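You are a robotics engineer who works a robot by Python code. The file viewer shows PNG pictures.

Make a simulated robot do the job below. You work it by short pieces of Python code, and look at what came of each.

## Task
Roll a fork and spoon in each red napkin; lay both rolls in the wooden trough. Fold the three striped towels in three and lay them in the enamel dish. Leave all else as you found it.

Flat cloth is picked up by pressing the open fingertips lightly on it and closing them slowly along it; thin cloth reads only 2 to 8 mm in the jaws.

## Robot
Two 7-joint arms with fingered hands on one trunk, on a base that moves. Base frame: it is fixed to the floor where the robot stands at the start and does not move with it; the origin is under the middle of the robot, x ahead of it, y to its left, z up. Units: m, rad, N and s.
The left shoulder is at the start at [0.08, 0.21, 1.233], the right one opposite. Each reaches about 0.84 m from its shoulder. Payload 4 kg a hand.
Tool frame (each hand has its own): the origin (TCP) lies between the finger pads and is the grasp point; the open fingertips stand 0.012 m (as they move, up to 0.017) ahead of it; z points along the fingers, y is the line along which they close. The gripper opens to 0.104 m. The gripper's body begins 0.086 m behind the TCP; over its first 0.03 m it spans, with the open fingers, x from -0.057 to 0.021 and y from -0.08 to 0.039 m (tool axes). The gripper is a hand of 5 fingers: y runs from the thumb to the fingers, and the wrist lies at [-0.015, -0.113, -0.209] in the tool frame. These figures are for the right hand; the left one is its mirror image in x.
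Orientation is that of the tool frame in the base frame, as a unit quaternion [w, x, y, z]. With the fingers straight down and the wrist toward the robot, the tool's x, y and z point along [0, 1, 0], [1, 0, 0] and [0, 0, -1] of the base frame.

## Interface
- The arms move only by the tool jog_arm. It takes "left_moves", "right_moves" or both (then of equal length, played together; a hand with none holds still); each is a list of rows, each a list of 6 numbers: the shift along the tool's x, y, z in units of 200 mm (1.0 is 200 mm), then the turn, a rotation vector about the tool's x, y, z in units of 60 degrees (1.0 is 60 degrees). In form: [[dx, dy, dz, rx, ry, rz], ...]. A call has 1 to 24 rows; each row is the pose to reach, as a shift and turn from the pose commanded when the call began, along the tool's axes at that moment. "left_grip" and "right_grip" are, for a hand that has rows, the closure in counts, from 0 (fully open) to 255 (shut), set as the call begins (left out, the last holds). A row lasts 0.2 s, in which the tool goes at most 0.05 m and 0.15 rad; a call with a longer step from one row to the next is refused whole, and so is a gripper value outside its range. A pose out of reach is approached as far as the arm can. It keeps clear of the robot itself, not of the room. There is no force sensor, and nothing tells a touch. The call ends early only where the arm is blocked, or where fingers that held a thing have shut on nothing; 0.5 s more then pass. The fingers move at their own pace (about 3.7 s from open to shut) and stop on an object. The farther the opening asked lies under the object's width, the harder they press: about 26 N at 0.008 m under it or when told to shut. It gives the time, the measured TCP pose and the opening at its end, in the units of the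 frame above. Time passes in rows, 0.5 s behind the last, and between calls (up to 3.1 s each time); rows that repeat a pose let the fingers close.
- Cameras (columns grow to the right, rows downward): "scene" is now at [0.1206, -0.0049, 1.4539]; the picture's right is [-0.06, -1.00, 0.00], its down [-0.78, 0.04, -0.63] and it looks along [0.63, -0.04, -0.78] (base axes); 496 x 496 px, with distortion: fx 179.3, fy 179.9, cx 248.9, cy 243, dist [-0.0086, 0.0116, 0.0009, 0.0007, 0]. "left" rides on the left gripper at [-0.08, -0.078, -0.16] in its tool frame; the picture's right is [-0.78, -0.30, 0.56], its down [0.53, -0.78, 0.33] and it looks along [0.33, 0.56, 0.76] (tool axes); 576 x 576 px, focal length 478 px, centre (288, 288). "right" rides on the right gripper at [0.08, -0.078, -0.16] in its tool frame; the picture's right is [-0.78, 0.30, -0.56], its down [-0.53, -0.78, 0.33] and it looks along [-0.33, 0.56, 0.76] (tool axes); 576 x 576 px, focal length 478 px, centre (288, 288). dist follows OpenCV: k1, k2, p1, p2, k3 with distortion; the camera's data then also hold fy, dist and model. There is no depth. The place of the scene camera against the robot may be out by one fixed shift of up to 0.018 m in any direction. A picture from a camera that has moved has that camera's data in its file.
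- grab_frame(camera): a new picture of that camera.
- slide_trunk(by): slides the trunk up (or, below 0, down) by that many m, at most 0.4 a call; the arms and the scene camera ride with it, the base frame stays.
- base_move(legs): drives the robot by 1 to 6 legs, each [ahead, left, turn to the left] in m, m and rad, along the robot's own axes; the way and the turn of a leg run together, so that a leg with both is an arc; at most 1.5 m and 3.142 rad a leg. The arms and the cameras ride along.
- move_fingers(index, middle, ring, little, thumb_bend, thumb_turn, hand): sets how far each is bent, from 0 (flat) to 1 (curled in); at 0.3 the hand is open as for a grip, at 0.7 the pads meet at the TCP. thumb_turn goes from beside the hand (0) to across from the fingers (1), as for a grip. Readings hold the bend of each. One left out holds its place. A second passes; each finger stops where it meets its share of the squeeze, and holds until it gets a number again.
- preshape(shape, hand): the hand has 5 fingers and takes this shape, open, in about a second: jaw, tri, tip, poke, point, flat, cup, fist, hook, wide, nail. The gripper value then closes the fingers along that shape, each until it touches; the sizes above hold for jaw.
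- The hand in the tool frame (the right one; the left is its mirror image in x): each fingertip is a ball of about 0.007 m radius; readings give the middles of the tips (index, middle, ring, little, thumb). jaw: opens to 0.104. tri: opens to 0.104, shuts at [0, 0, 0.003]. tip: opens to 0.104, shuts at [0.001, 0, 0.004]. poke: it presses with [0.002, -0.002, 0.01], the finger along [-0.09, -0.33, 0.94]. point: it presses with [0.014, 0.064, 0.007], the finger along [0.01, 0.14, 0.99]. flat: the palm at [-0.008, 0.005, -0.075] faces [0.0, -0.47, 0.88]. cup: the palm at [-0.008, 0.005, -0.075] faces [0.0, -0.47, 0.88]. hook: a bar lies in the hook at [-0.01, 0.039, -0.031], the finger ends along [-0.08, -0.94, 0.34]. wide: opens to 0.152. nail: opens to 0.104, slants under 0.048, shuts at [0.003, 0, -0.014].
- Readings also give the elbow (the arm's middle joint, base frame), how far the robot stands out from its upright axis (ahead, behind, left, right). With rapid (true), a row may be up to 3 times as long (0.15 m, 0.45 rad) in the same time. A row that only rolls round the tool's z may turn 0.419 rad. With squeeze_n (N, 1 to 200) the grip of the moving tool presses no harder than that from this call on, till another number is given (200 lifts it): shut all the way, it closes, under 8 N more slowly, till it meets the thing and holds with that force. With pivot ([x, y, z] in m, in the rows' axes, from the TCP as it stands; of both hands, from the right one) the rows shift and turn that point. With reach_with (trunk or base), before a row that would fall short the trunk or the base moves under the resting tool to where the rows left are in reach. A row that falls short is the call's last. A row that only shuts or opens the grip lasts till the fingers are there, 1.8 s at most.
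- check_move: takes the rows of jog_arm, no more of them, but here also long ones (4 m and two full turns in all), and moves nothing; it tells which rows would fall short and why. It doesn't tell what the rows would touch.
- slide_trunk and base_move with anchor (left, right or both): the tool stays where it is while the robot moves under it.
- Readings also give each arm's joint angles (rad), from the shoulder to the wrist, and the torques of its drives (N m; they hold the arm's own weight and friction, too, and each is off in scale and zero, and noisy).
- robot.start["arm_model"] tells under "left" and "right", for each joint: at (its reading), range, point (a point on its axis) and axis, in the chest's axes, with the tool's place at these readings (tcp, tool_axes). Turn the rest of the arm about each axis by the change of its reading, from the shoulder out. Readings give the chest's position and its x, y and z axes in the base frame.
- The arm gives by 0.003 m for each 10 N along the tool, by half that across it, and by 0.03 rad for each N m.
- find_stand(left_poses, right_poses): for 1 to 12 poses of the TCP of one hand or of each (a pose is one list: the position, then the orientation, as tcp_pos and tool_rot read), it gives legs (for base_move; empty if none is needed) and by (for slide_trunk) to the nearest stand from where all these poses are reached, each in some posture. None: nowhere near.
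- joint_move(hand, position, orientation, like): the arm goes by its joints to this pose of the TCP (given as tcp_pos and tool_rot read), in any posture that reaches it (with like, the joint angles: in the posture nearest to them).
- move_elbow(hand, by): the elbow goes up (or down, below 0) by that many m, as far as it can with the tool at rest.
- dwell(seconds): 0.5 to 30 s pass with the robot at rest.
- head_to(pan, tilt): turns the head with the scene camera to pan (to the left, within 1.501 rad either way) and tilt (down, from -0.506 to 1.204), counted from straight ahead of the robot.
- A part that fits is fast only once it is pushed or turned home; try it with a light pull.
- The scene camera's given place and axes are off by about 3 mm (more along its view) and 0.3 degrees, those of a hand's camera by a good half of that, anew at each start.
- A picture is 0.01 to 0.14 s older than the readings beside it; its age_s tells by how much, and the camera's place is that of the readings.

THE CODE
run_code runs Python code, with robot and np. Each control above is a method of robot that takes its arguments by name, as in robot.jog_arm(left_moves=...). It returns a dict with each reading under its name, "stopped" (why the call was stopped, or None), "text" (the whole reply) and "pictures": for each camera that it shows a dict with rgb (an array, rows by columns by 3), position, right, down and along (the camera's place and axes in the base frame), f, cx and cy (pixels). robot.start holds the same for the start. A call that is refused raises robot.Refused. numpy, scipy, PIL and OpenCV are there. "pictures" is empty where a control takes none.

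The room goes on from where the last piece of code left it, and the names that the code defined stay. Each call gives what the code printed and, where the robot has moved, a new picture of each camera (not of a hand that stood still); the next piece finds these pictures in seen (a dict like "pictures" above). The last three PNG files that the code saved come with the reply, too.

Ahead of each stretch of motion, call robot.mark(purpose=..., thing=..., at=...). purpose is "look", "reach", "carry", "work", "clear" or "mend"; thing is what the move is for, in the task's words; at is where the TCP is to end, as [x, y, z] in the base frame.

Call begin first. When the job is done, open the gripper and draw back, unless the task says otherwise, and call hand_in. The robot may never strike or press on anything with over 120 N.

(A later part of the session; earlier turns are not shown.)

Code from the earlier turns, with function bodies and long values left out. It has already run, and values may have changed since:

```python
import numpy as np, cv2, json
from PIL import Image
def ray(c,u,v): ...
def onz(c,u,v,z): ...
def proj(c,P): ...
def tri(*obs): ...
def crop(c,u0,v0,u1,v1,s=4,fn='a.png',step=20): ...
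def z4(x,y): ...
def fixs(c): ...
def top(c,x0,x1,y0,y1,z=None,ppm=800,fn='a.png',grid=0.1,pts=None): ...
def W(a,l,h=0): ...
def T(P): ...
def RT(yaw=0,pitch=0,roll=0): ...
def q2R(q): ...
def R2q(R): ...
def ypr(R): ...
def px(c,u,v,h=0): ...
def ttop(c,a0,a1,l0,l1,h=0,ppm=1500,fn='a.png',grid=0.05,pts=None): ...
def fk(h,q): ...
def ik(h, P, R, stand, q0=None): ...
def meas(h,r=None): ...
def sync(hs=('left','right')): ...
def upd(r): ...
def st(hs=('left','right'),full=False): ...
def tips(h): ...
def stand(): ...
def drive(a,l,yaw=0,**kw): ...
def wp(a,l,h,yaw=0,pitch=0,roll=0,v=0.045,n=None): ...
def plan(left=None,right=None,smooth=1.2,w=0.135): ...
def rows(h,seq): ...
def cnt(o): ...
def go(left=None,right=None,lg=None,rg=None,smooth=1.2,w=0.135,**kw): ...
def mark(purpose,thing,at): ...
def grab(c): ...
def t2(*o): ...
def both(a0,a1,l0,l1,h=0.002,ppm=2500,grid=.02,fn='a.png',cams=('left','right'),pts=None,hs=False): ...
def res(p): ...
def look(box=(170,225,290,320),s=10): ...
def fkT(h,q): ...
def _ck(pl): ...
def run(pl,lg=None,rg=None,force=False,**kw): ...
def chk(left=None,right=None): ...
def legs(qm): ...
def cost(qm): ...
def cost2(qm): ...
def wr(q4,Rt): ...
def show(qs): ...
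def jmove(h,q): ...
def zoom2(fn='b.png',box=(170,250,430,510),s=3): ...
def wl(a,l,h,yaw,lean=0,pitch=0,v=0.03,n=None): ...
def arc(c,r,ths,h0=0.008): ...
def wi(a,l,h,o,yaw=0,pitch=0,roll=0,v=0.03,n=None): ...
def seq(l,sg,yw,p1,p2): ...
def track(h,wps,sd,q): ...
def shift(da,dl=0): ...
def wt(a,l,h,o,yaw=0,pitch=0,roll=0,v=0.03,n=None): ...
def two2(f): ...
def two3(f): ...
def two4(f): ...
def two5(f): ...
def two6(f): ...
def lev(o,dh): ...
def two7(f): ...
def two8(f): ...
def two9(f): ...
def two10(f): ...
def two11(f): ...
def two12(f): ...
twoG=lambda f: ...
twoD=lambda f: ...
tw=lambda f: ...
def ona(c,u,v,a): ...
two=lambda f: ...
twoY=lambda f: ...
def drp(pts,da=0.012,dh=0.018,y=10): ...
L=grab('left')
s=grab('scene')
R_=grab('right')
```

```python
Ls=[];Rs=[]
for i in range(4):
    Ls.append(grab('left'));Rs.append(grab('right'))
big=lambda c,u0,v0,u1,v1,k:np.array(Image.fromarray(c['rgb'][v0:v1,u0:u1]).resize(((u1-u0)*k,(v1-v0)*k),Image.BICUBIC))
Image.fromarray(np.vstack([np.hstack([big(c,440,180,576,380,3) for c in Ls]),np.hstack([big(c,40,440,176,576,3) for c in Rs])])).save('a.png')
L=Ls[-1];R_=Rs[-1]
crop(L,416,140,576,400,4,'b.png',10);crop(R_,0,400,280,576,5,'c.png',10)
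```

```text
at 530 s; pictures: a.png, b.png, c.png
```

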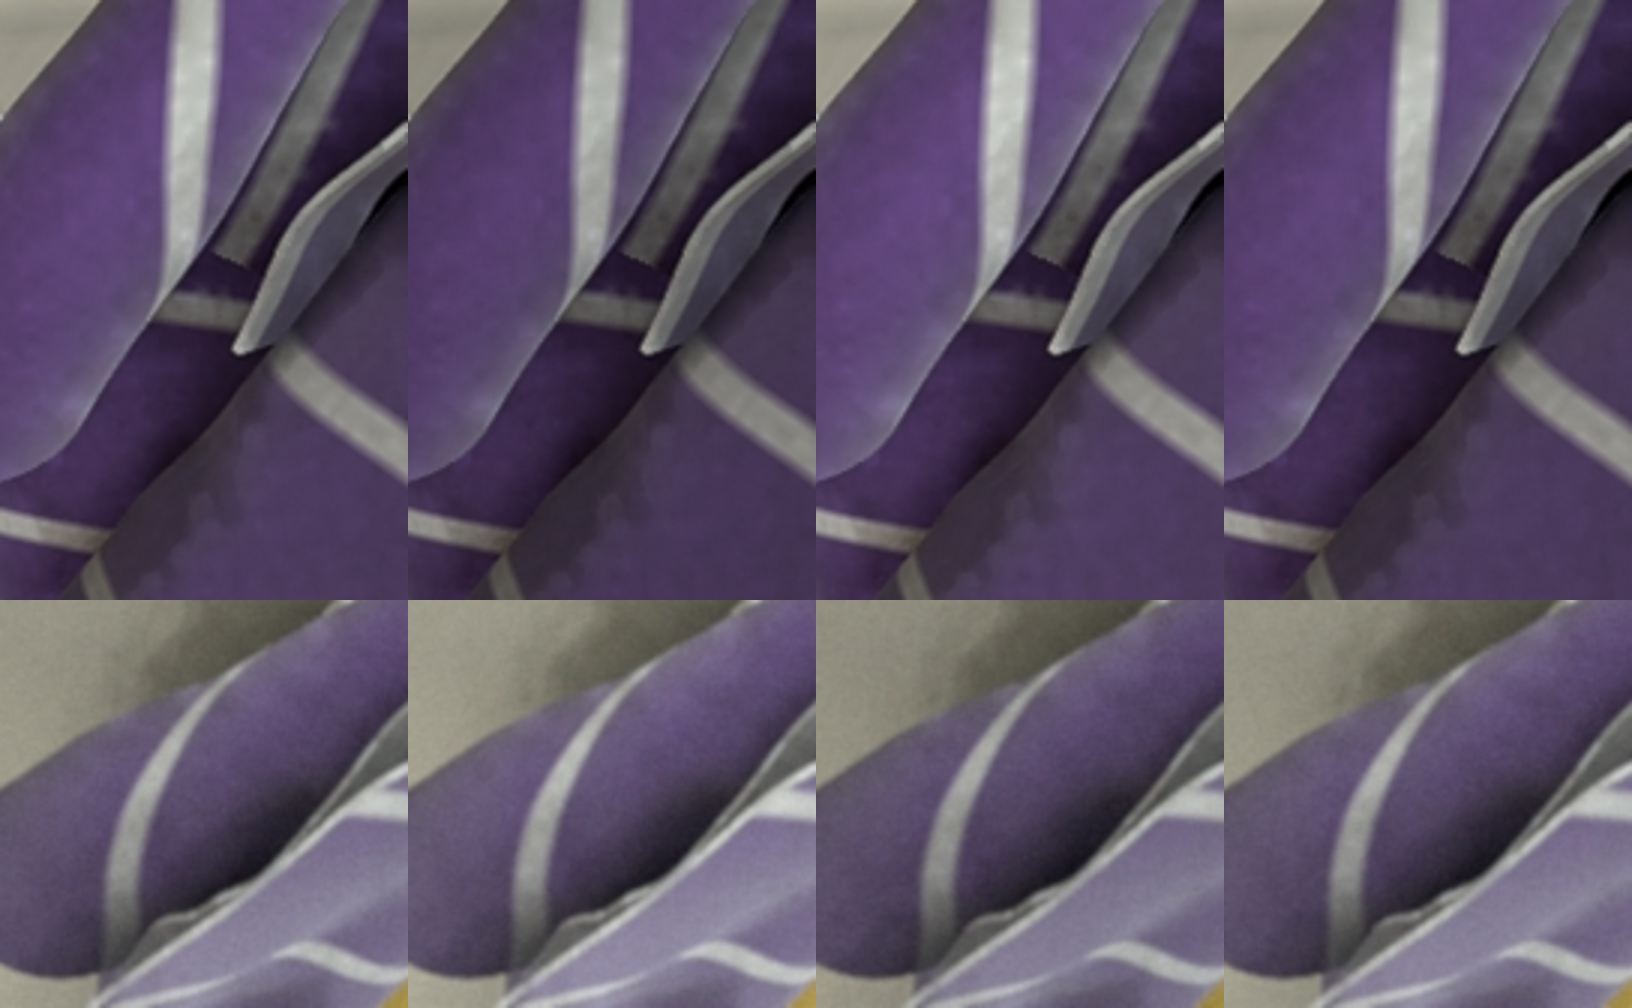

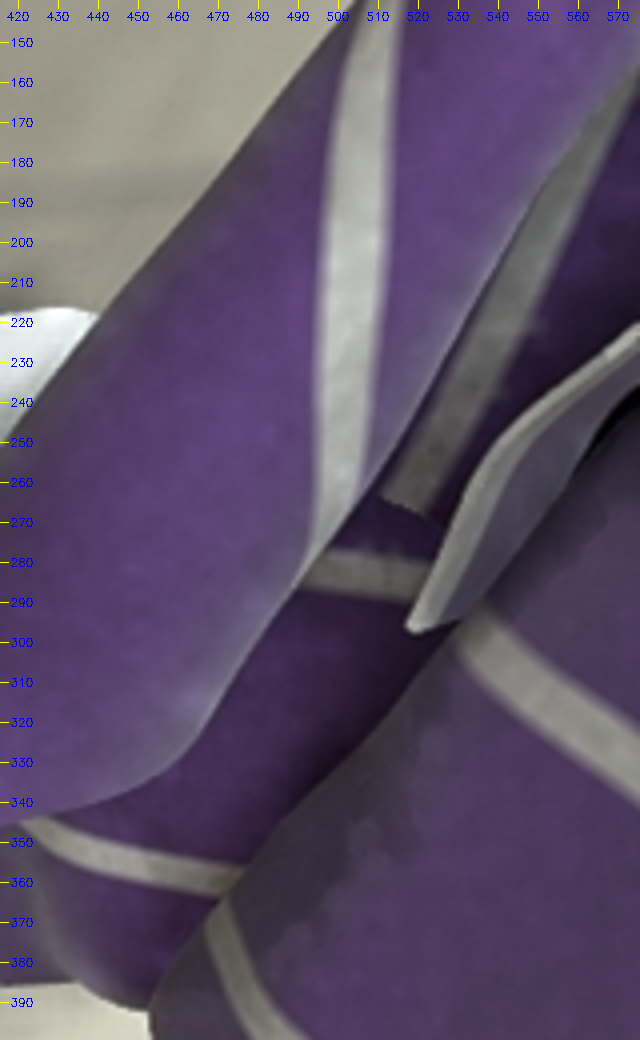

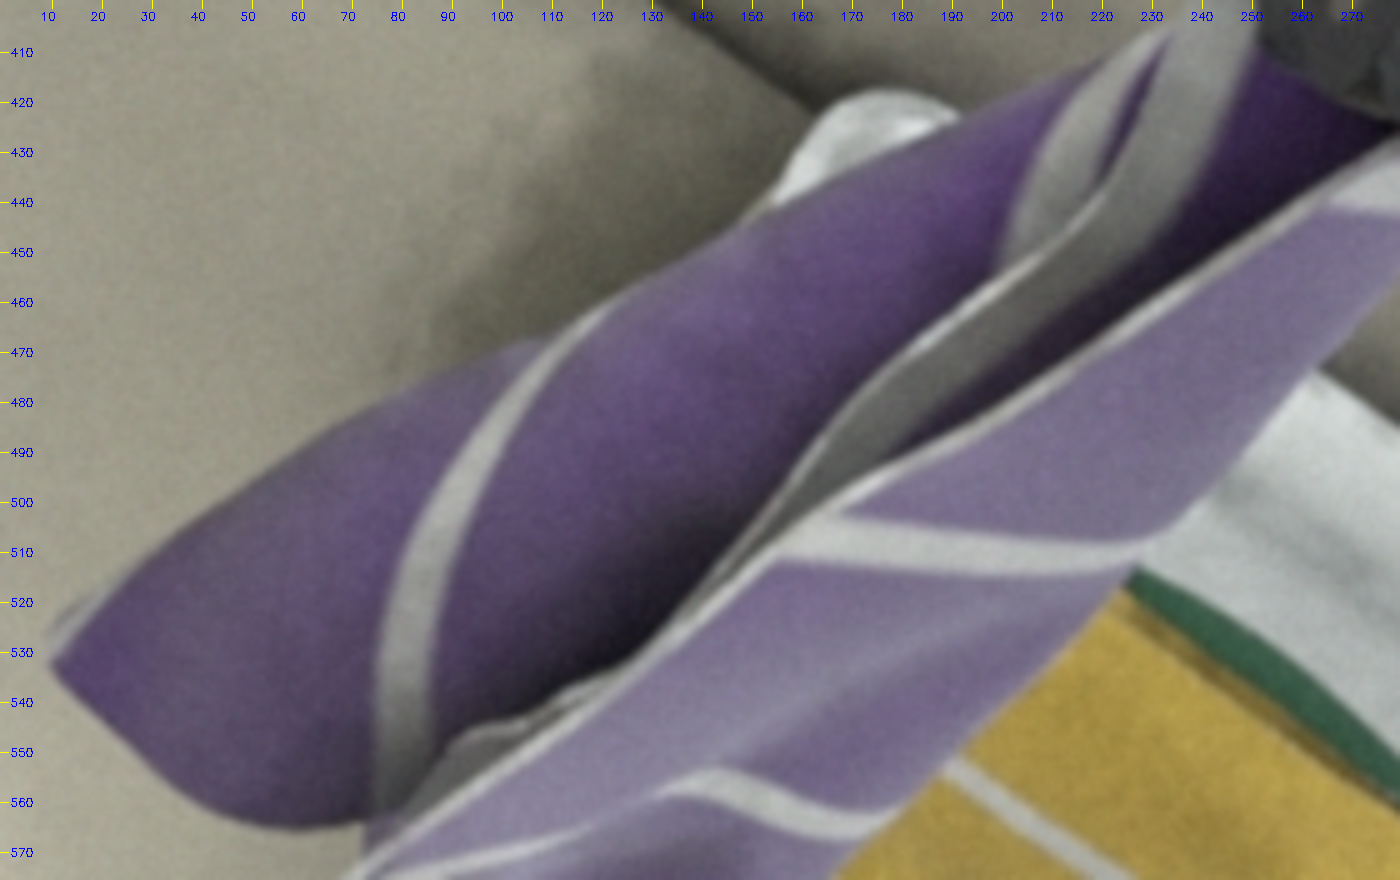

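```python
def epi(c1,p,c2,poly):
    poly=np.array(poly,float);tt=np.linspace(0,len(poly)-1,150);E=np.c_[np.interp(tt,range(len(poly)),poly[:,0]),np.interp(tt,range(len(poly)),poly[:,1])]
    r=[t2((c1,*p),(c2,*e)) for e in E];k=np.argmin([x[1][0] for x in r]);return r[k][0].round(4),r[k][1],E[k].round(0)
edgeR=[(70,573),(80,562),(90,548),(97,544),(106,543),(115,536),(125,533),(140,516),(160,492),(175,475)]
for p in [(517,296),(527,272),(537,250),(552,236),(574,222)]: print('short edge',p,epi(L,p,R_,edgeR))
s=grab('scene')
print('C1',t2((L,516,521),(s,265.3,241.5)),'s5',t2((L,549,451),(s,265.5,219)))
print('near edge s3',t2((R_,154,507),(s,268.3,180.5)),'s4',t2((R_,76,574),(s,265.6,206.3)))
print('near panel right fold s3?',t2((R_,228,510),(s,287.3,178)))
print('far flute stripe1', epi(L,(502,200),R_,[(120,461),(100,482),(86,507),(81,535),(80,562)]),epi(L,(498,270),R_,[(120,461),(100,482),(86,507),(81,535),(80,562)]))
print('far flute s2 end',t2((L,391,349),(R_,9,531)))
for p in [(517,296),(517,267),(533,297)]:
    print(p,[px(L,*p,h).round(3) for h in (0.27,0.25,0.23,0.21)])
```

```text
short edge (517, 296) (array([ 0.3243, -0.9493,  0.3021]), [0.0001, 0.0001], array([ 70., 573.]))
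short edge (527, 272) (array([ 0.3276, -0.9486,  0.3158]), [0.0, 0.0], array([ 82., 559.]))
short edge (537, 250) (array([ 0.33  , -0.9476,  0.3281]), [0.0, 0.0], array([ 92., 547.]))
short edge (552, 236) (array([ 0.3284, -0.9476,  0.3377]), [0.0, 0.0], array([ 98., 544.]))
short edge (574, 222) (array([ 0.3243, -0.9469,  0.3488]), [0.0, 0.0], array([102., 543.]))
C1 (array([ 0.2501, -0.9344,  0.2156]), [0.0027, 0.0027]) s5 (array([ 0.2679, -0.9297,  0.2737]), [0.0096, 0.0096])
near edge s3 (array([ 0.3648, -0.9584,  0.3327]), [0.0097, 0.0097]) s4 (array([ 0.3389, -0.9515,  0.2674]), [0.0081, 0.0081])
near panel right fold s3? (array([ 0.4056, -1.0178,  0.3134]), [0.0078, 0.0078])
far flute stripe1 (array([ 0.3507, -0.9295,  0.3445]), [0.0001, 0.0001], array([ 97., 487.])) (array([ 0.3382, -0.9438,  0.3091]), [0.0, 0.0], array([ 81., 541.]))
far flute s2 end (array([ 0.3484, -0.91  ,  0.2482]), [0.0001, 0.0001])
(517, 296) [array([ 0.342, -1.009,  0.27 ]), array([ 0.354, -1.046,  0.25 ]), array([ 0.365, -1.083,  0.23 ]), array([ 0.376, -1.119,  0.21 ])]
(517, 267) [array([ 0.364, -1.04 ,  0.27 ]), array([ 0.378, -1.081,  0.25 ]), array([ 0.392, -1.122,  0.23 ]), array([ 0.407, -1.162,  0.21 ])]
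(533, 297) [array([ 0.338, -1.021,  0.27 ]), array([ 0.349, -1.06 ,  0.25 ]), array([ 0.359, -1.099,  0.23 ]), array([ 0.37 , -1.137,  0.21 ])]
at 530 s; pictures: none, as the robot has not moved
```

```python
print('s1',t2((R_,263,439),(s,281.3,114.5)))
print('s2',t2((R_,154,507),(s,273.3,151)),'s3',t2((R_,76,574),(s,268.3,180.5)))
print('right fold s2',t2((R_,228,510),(s,288,151)))
for uv in [(265.6,206.3),(265.5,219),(265.3,241.5),(264.8,230)]:
    print(uv,'s5?',t2((L,549,451),(s,*uv)),'C1?',t2((L,516,521),(s,*uv)))
crop(s,240,160,300,250,12,'b.png',5)
print(proj(s,np.array([W(0.3243,-0.9493,0.3021),W(0.3484,-0.91,0.2482)])))
```

```text
s1 (array([ 0.3188, -0.952 ,  0.4887]), [0.0007, 0.0007])
s2 (array([ 0.3077, -0.942 ,  0.431 ]), [0.0011, 0.0011]) s3 (array([ 0.2959, -0.9373,  0.3738]), [0.0008, 0.0008])
right fold s2 (array([ 0.3351, -0.9797,  0.4179]), [0.0005, 0.0005])
(265.6, 206.3) s5? (array([ 0.2734, -0.9218,  0.2951]), [0.0231, 0.0231]) C1? (array([ 0.2661, -0.9083,  0.2883]), [0.0389, 0.0389])
(265.5, 219) s5? (array([ 0.2679, -0.9297,  0.2737]), [0.0096, 0.0096]) C1? (array([ 0.2621, -0.918 ,  0.262 ]), [0.0268, 0.0268])
(265.3, 241.5) s5? (array([ 0.2528, -0.9413,  0.2391]), [0.0163, 0.0163]) C1? (array([ 0.2501, -0.9344,  0.2156]), [0.0027, 0.0027])
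(264.8, 230) s5? (array([ 0.2612, -0.9344,  0.2568]), [0.0031, 0.0031]) C1? (array([ 0.2569, -0.9249,  0.2399]), [0.015, 0.015])
[[269.4911 198.911 ]
 [253.3323 209.3764]]
at 530 s; pictures: b.png
```

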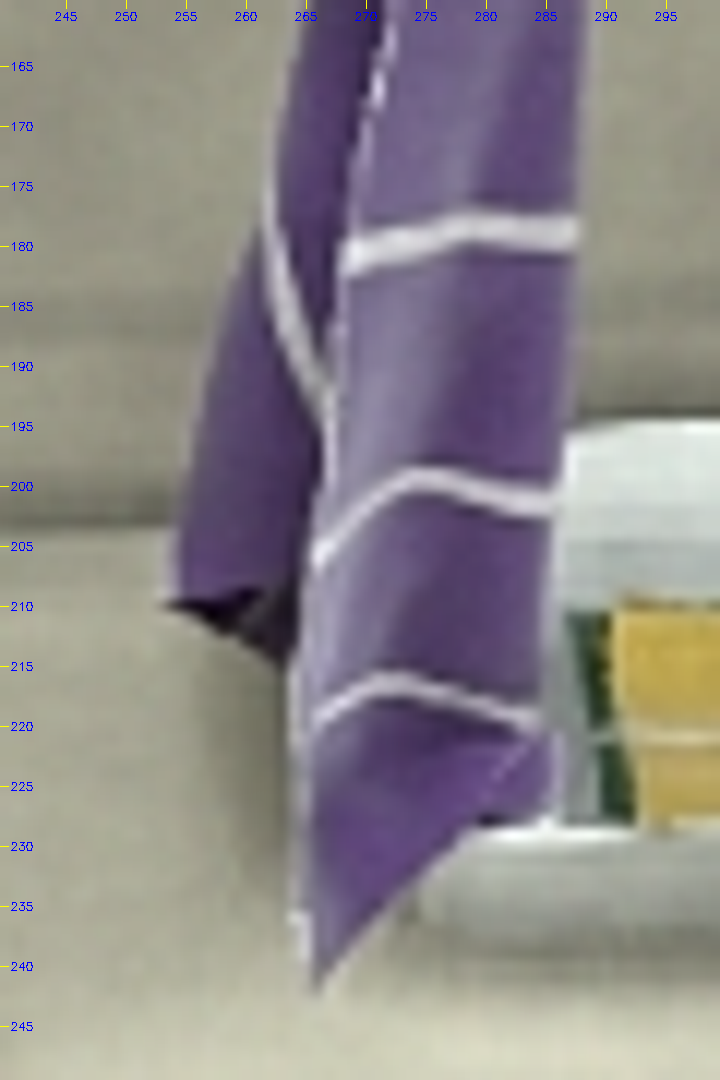

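```python
mark('reach','purple striped towel',(0.327,-0.962,0.318))
go([wp(0.327,-0.885,0.322,-6,-3,-63,v=0.03),wp(0.327,-0.922,0.322,-5,-2,-65,v=0.015,n=4)],None,lg=0.017)
st(('left',),True)
L=grab('left');R_=grab('right')
crop(L,200,200,480,480,4,'a.png',20);crop(R_,0,400,280,576,5,'c.png',10)
```

```text
left at [ 0.3256 -0.9241  0.3217] [ -5.3  -2.1 -64.7] err mm [-1.4 -2.1 -0.3] open 0.0155 elb [ 0.11 -0.49  0.24]
   q [0.59, 1.114, -1.105, 1.822, 1.105, -0.85, 1.332] 
   tq [0.09, 15.13, 7.13, 2.73, 0.01, 1.04, -0.14] 
   bend [0.63, 0.93, 0.95, 0.96, 0.64, 1.0] 
   tips [[0.3407, -0.9293, 0.3219], [0.3256, -0.8775, 0.3331], [0.3242, -0.8631, 0.3217], [0.3236, -0.8522, 0.3145], [0.3094, -0.9259, 0.3195]]
t 532.9
at 533 s; pictures: scene, left, a.png, c.png
```

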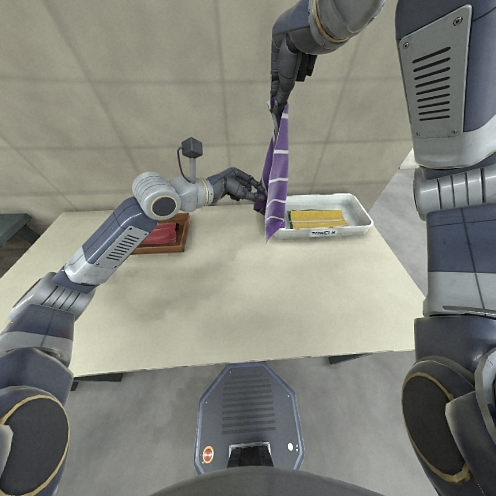

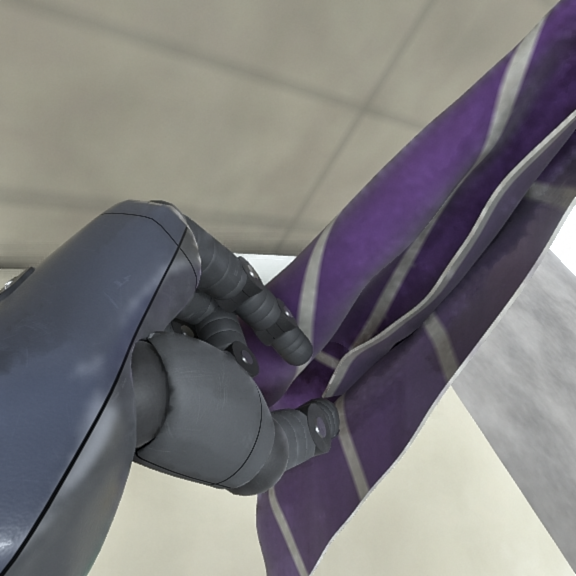

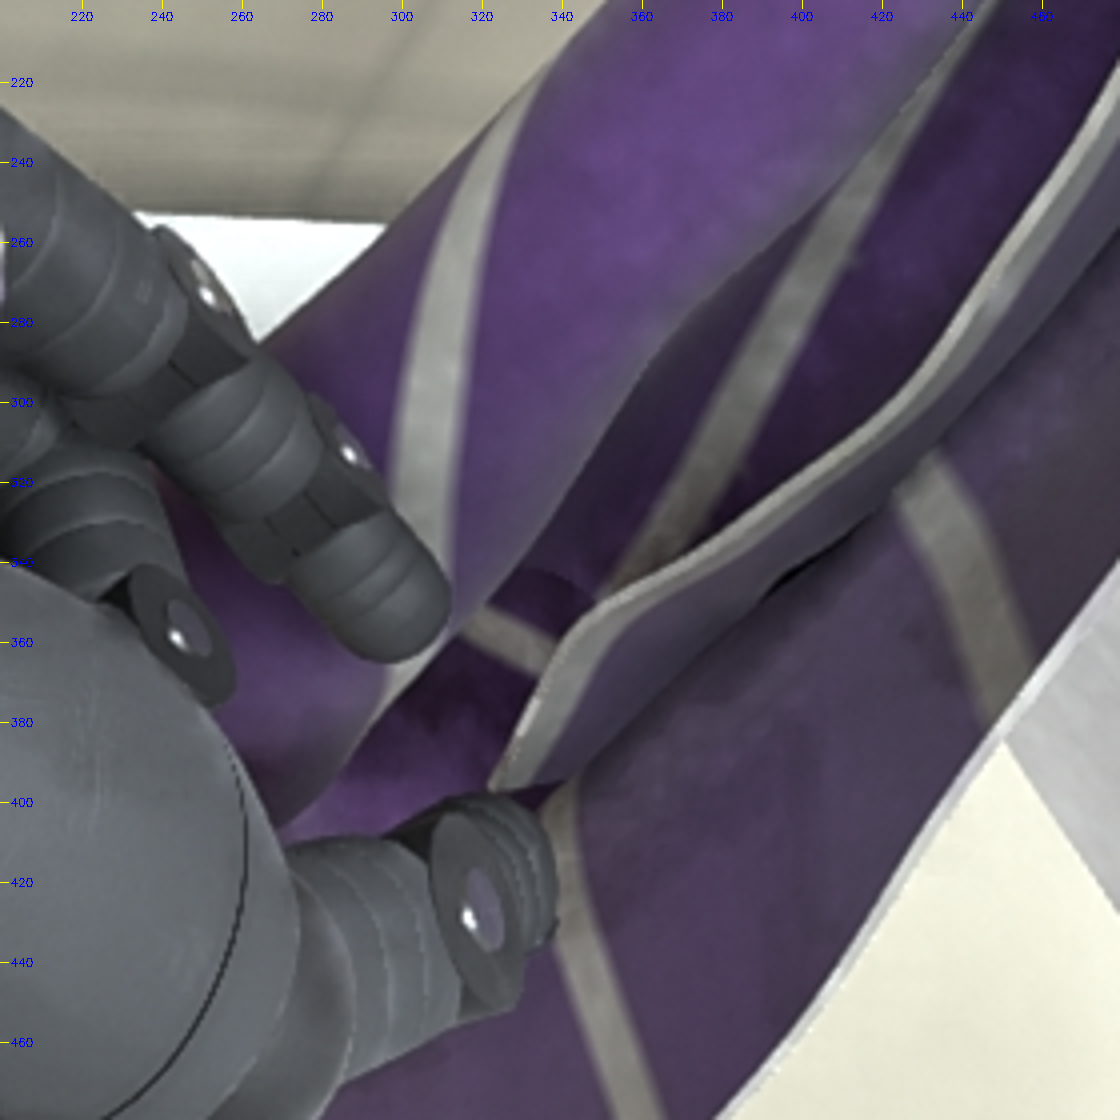

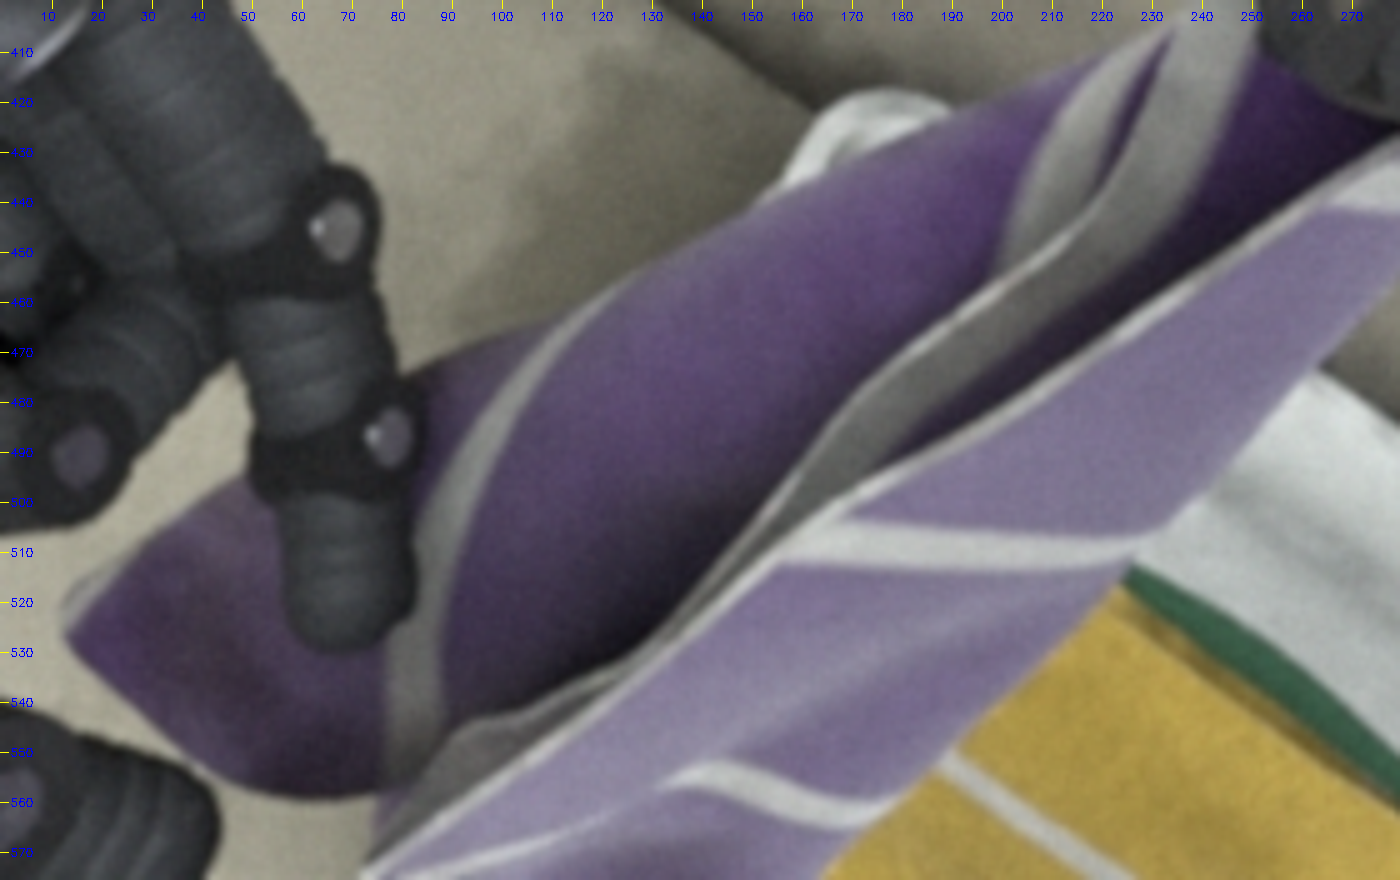

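```python
edgeR=[(66,581),(73,573),(82,560),(91,547),(97,543),(104,542),(115,536),(124,533),(140,514),(160,492),(175,474)]
for p in [(322,397),(333,375),(345,354),(365,341),(390,324),(420,302)]: print('short edge',p,epi(L,p,R_,edgeR))
print(tips('left'))
print('far flute', epi(L,(303,340),R_,[(120,458),(100,482),(86,507),(82,535),(82,558)]), epi(L,(298,370),R_,[(120,458),(100,482),(86,507),(82,535),(82,558)]))
print(T(L['position']))
for p in [(343,396),(400,338),(345,345),(325,342)]:
    c=T(L['position']);d=px(L,*p,0.2)-c
    print(p,[(c+d*(l-c[1])/d[1]).round(3) for l in (-0.955,-0.965,-0.975,-0.985)])
```

```text
short edge (322, 397) (array([ 0.3254, -0.9513,  0.3008]), [0.0, 0.0], array([ 73., 573.]))
short edge (333, 375) (array([ 0.3277, -0.9491,  0.316 ]), [0.0001, 0.0001], array([ 83., 559.]))
short edge (345, 354) (array([ 0.3297, -0.9475,  0.3299]), [0.0, 0.0], array([ 93., 546.]))
short edge (365, 341) (array([ 0.3271, -0.9477,  0.343 ]), [0.0, 0.0], array([100., 543.]))
short edge (390, 324) (array([ 0.3246, -0.9483,  0.3575]), [0.0, 0.0], array([111., 538.]))
short edge (420, 302) (array([ 0.3227, -0.9494,  0.3733]), [0.0001, 0.0001], array([125., 532.]))
[[ 0.3407 -0.9293  0.3219]
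 [ 0.3256 -0.8775  0.3331]
 [ 0.3242 -0.8631  0.3217]
 [ 0.3236 -0.8522  0.3145]
 [ 0.3094 -0.9259  0.3195]]
far flute (array([ 0.3435, -0.9365,  0.3222]), [0.0001, 0.0001], array([ 84., 518.])) (array([ 0.3424, -0.9474,  0.2982]), [0.0001, 0.0001], array([ 82., 543.]))
[ 0.2535 -0.8062  0.4606]
(343, 396) [array([ 0.32 , -0.955,  0.31 ]), array([ 0.325, -0.965,  0.3  ]), array([ 0.329, -0.975,  0.289]), array([ 0.334, -0.985,  0.279])]
(400, 338) [array([ 0.321, -0.955,  0.353]), array([ 0.325, -0.965,  0.346]), array([ 0.33 , -0.975,  0.339]), array([ 0.334, -0.985,  0.332])]
(345, 345) [array([ 0.337, -0.955,  0.326]), array([ 0.342, -0.965,  0.317]), array([ 0.348, -0.975,  0.308]), array([ 0.354, -0.985,  0.298])]
(325, 342) [array([ 0.346, -0.955,  0.315]), array([ 0.352, -0.965,  0.306]), array([ 0.358, -0.975,  0.296]), array([ 0.364, -0.985,  0.286])]
at 533 s; pictures: none, as the robot has not moved
```

```python
go([wp(0.3255,-0.940,0.320,-5,-2,-65,v=0.008),wp(0.325,-0.962,0.319,-5,-2,-65,v=0.008)],None)
st(('left',),True)
L=grab('left');R_=grab('right')
crop(L,200,200,480,480,4,'a.png',20);crop(R_,0,400,280,576,5,'c.png',10)
```

```text
left at [ 0.3234 -0.9647  0.3184] [ -5.3  -2.1 -64.7] err mm [-1.6 -2.7 -0.6] open 0.0155 elb [ 0.13 -0.52  0.24]
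   q [0.466, 1.126, -1.119, 1.791, 0.972, -0.838, 1.454] 
   tq [-0.22, 15.38, 7.22, 3.83, -0.17, 1.06, -0.01] 
   bend [0.63, 0.93, 0.95, 0.96, 0.64, 1.0] 
   tips [[0.3385, -0.9699, 0.3186], [0.3234, -0.9182, 0.3298], [0.3221, -0.9037, 0.3184], [0.3214, -0.8928, 0.3112], [0.3072, -0.9665, 0.3162]]
t 535.0
at 535 s; pictures: scene, left, a.png, c.png
```

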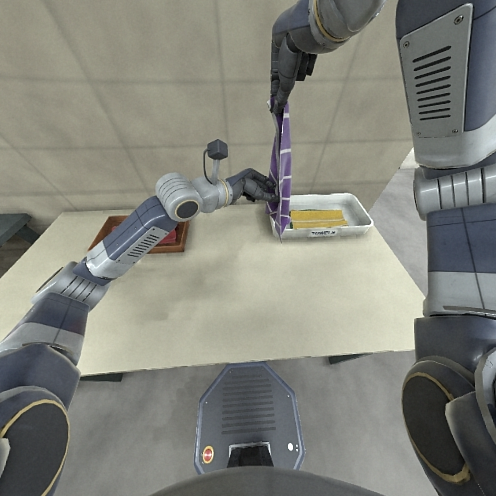

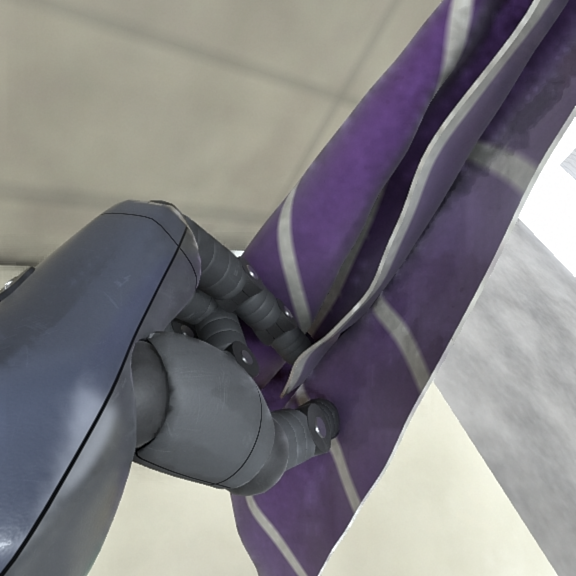

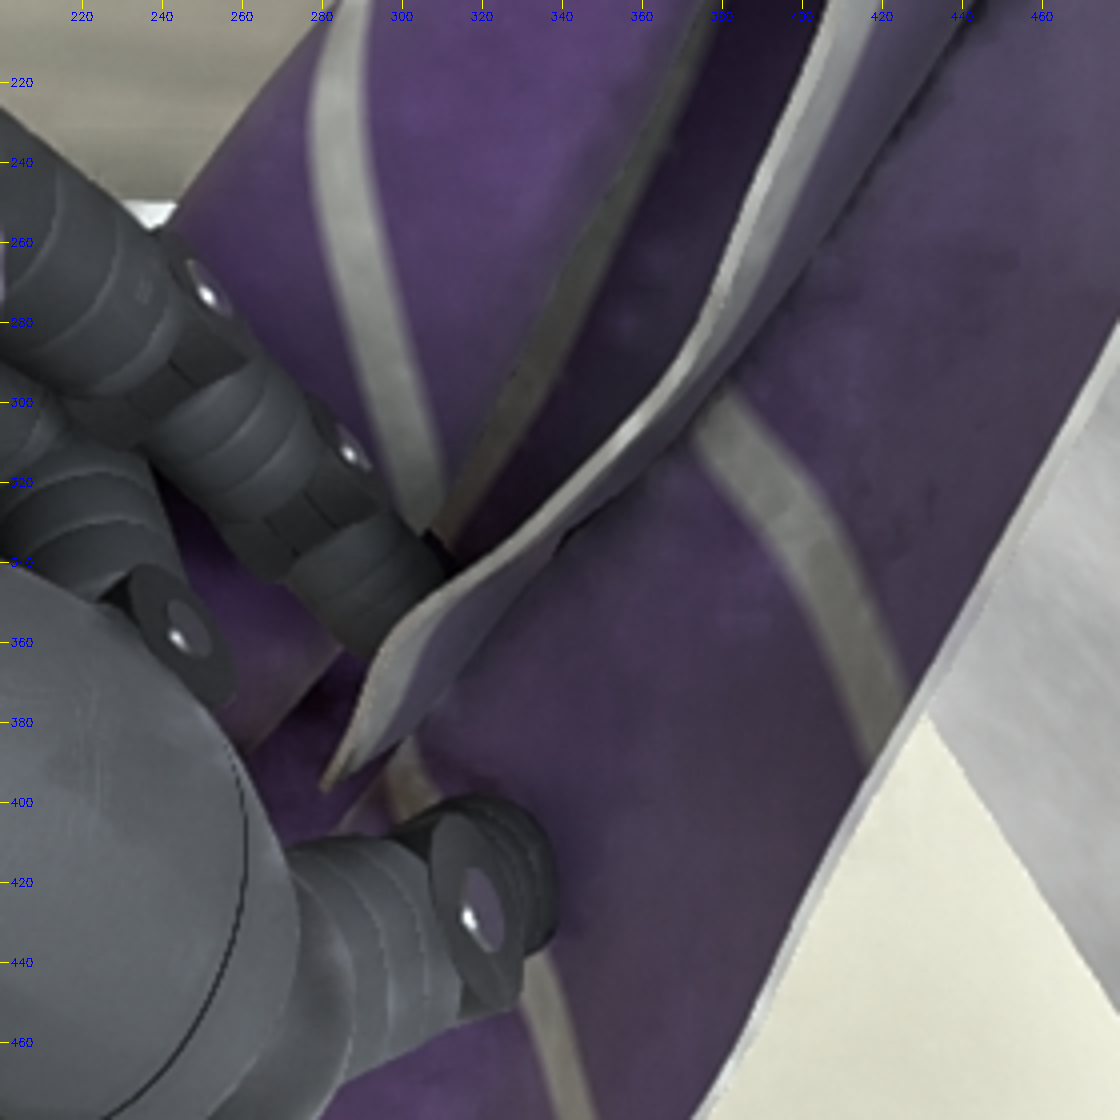

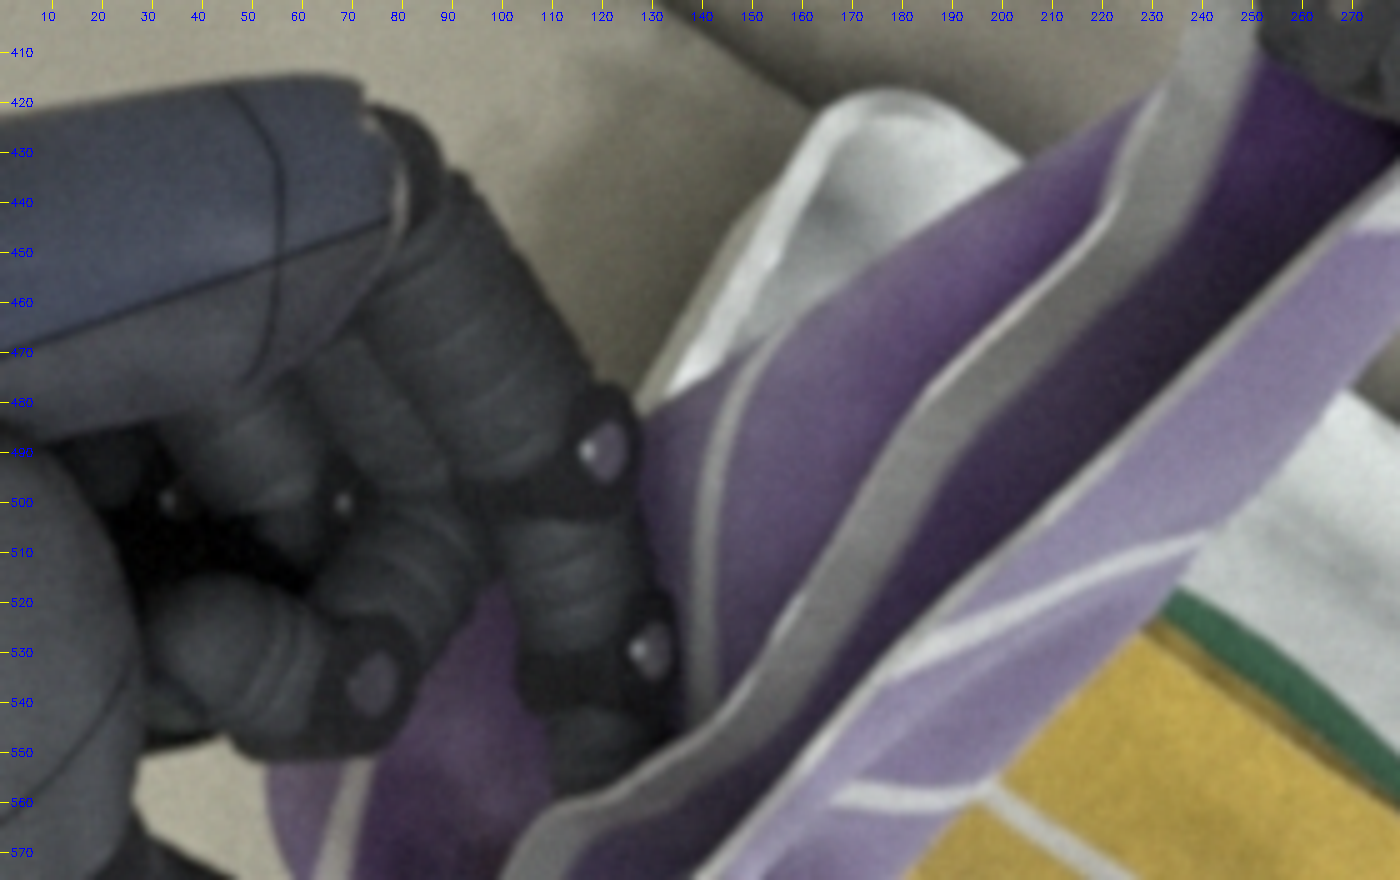

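```python
edgeR=[(92,588),(100,575),(108,563),(120,558),(138,547),(148,535),(160,517),(185,477)]
for p in [(281,396),(290,373),(300,355),(320,340),(345,320)]: print('short edge',p,epi(L,p,R_,edgeR))
go([wp(0.323,-0.966,0.318,-5,-2,-65,n=2),wp(0.322,-0.966,0.318,-5,-2,-65,n=4)],None,lg=0,squeeze_n=10)
mark('work','purple striped towel',(0.325,-0.90,0.335))
go([wp(0.326,-0.90,0.335,-5,-3,-60,v=0.018)],None)
st(('left',),True)
L=grab('left');R_=grab('right')
crop(L,200,200,480,480,4,'a.png',20);crop(R_,0,330,330,576,4,'c.png',10)
```

```text
short edge (281, 396) (array([ 0.3238, -0.9651,  0.3039]), [0.0, 0.0], array([ 93., 586.]))
short edge (290, 373) (array([ 0.3256, -0.962 ,  0.3192]), [0.0001, 0.0001], array([102., 572.]))
short edge (300, 355) (array([ 0.3261, -0.96  ,  0.3316]), [0.0, 0.0], array([109., 563.]))
short edge (320, 340) (array([ 0.3233, -0.9596,  0.3453]), [0.0, 0.0], array([117., 559.]))
short edge (345, 320) (array([ 0.3203, -0.9587,  0.3611]), [0.0, 0.0], array([126., 554.]))
left at [ 0.325  -0.9014  0.3342] [ -5.3  -2.8 -59.9] err mm [-1.  -1.4 -0.8] open 0.0 elb [ 0.11 -0.48  0.26]
   q [0.628, 1.196, -1.07, 1.834, 1.173, -0.939, 1.297] 
   tq [-0.04, 14.98, 6.9, 2.11, 0.0, 1.11, -0.07] 
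   bend [0.67, 1.0, 1.0, 1.0, 0.7, 1.0] 
   tips [[0.3298, -0.9065, 0.3339], [0.3269, -0.8457, 0.3555], [0.3264, -0.8321, 0.3451], [0.3266, -0.8213, 0.3371], [0.3215, -0.9042, 0.3306]]
t 540.2
at 542 s; pictures: scene, left, a.png, c.png
```

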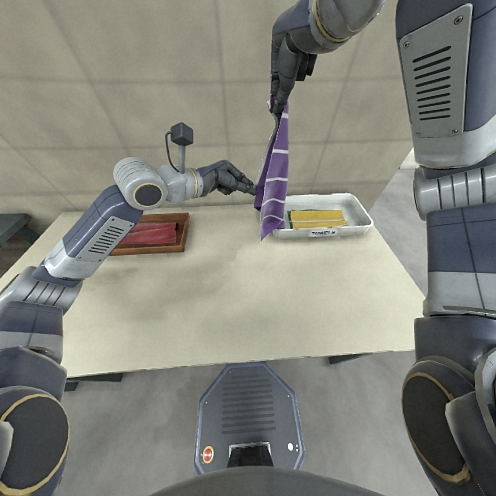

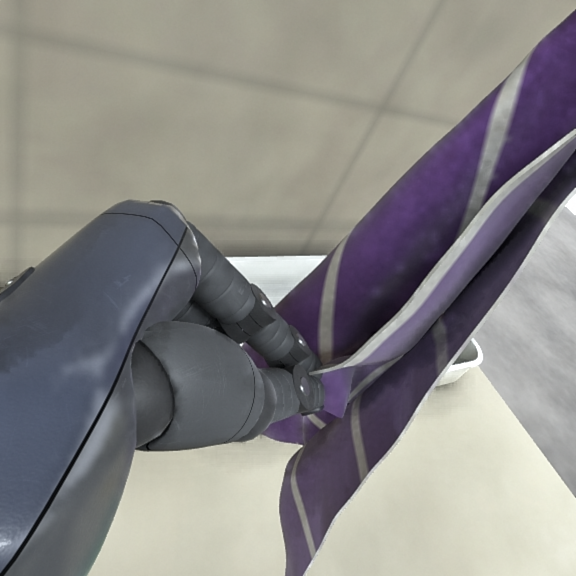

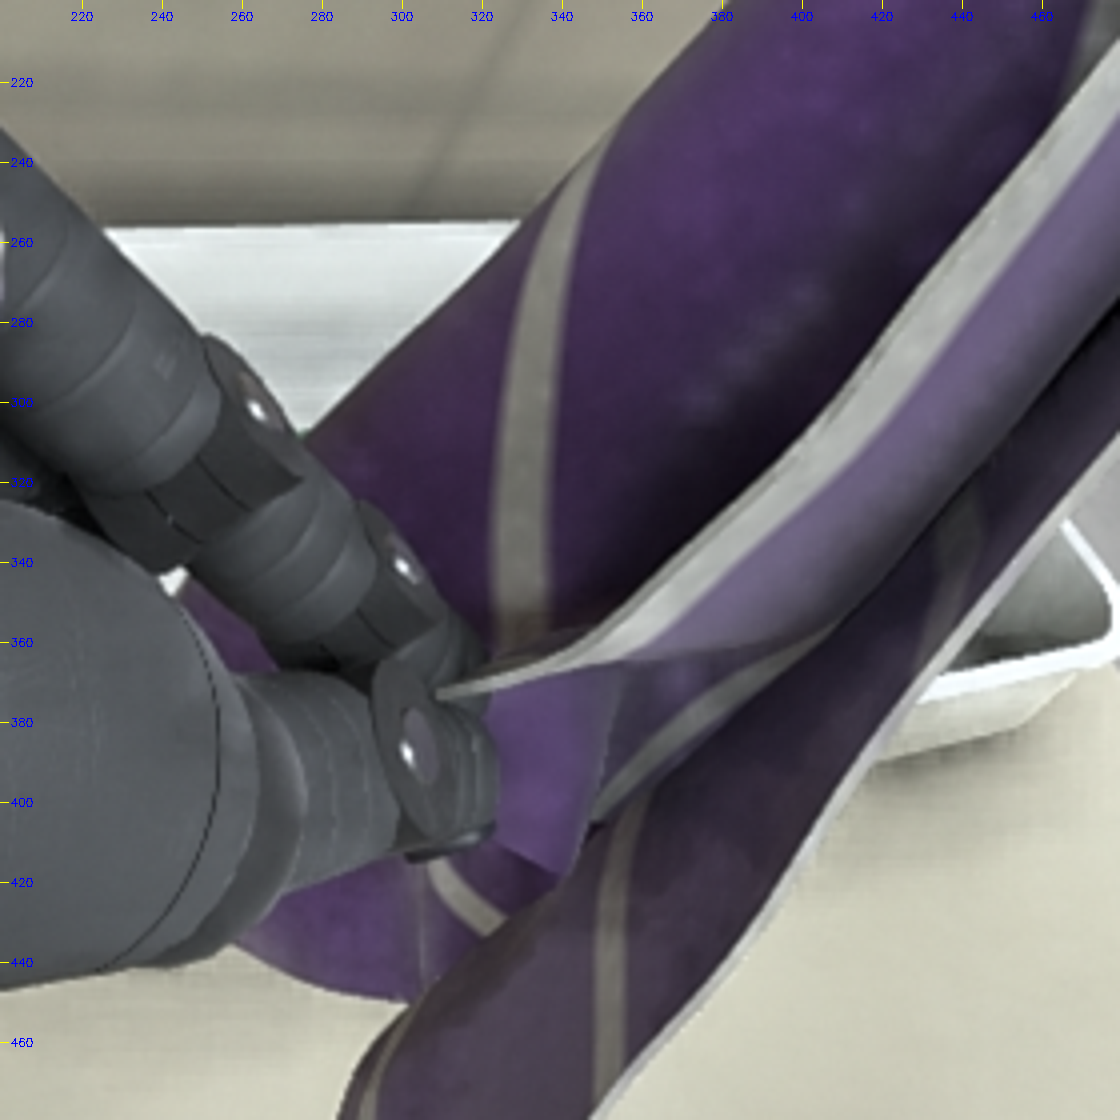

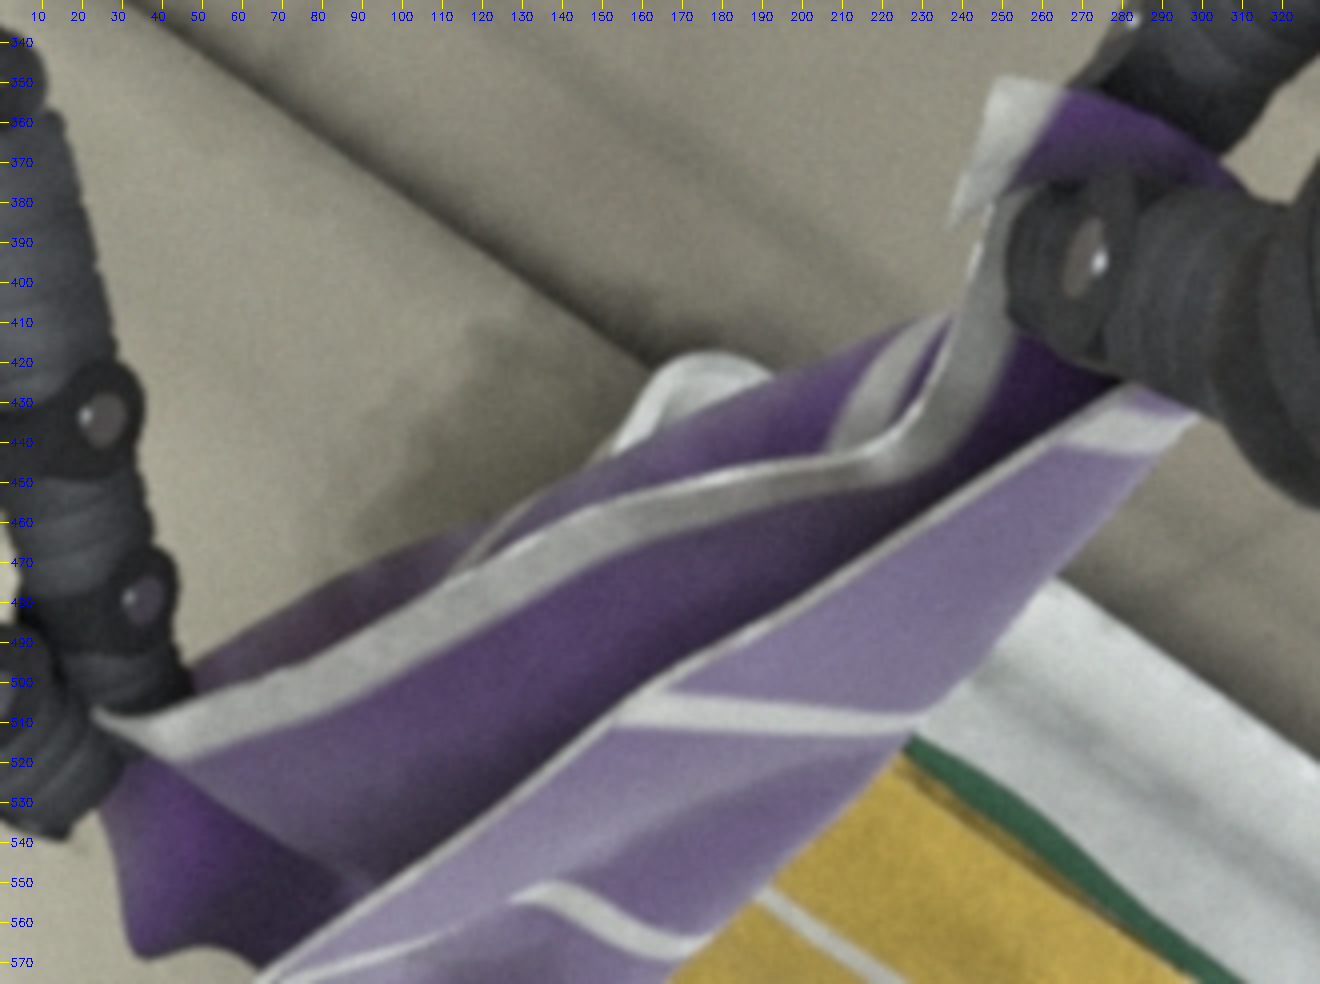

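```python
mark('work','purple striped towel',(0.335,-0.757,0.46))
Lw=[wp(0.33,-0.84,0.348,-8,-8,-45,v=0.025),wp(0.333,-0.785,0.395,-13,-15,-22,v=0.025),wp(0.335,-0.757,0.46,-16,-20,0,v=0.025)]
Rw=[wp(0.338,-0.94,0.49,12,-22),wp(0.337,-0.94,0.478,14,-21),wp(0.335,-0.94,0.46,16,-20)]
go(Lw,Rw)
st(('left','right'),True)
s=grab('scene');crop(s,170,80,320,260,6,'b.png',10)
```

```text
left at [ 0.3333 -0.7596  0.4602] [-16.4 -20.    0.5] err mm [-1.7 -2.6  0.2] open 0.0 elb [ 0.12 -0.46  0.43]
   q [0.648, 1.805, -0.796, 1.714, 1.194, -1.595, 0.716] 
   tq [1.5, 14.97, 6.42, -2.9, -0.82, 0.29, -0.12] 
   bend [0.67, 1.0, 1.0, 1.0, 0.7, 1.0] 
   tips [[0.3389, -0.7631, 0.4579], [0.3145, -0.7449, 0.5149], [0.3147, -0.7286, 0.5205], [0.3153, -0.716, 0.5251], [0.332, -0.7567, 0.4547]]
right at [ 0.334  -0.9429  0.4599] [ 16.2 -20.1   0.2] err mm [-1.  -2.9 -0.1] open 0.0 elb [ 0.16 -1.21  0.4 ]
   q [0.442, 1.691, -0.684, 1.698, 0.99, -1.765, 0.679] 
   tq [2.05, 10.75, 4.1, -1.51, -1.15, 0.3, -0.18] 
   bend [0.67, 1.0, 1.0, 1.0, 0.7, 1.0] 
   tips [[0.3404, -0.9388, 0.4568], [0.3157, -0.9583, 0.5152], [0.3151, -0.9744, 0.5205], [0.3171, -0.9865, 0.5236], [0.3309, -0.9455, 0.4539]]
t 546.0
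at 547 s; pictures: scene, right, left, b.png
```

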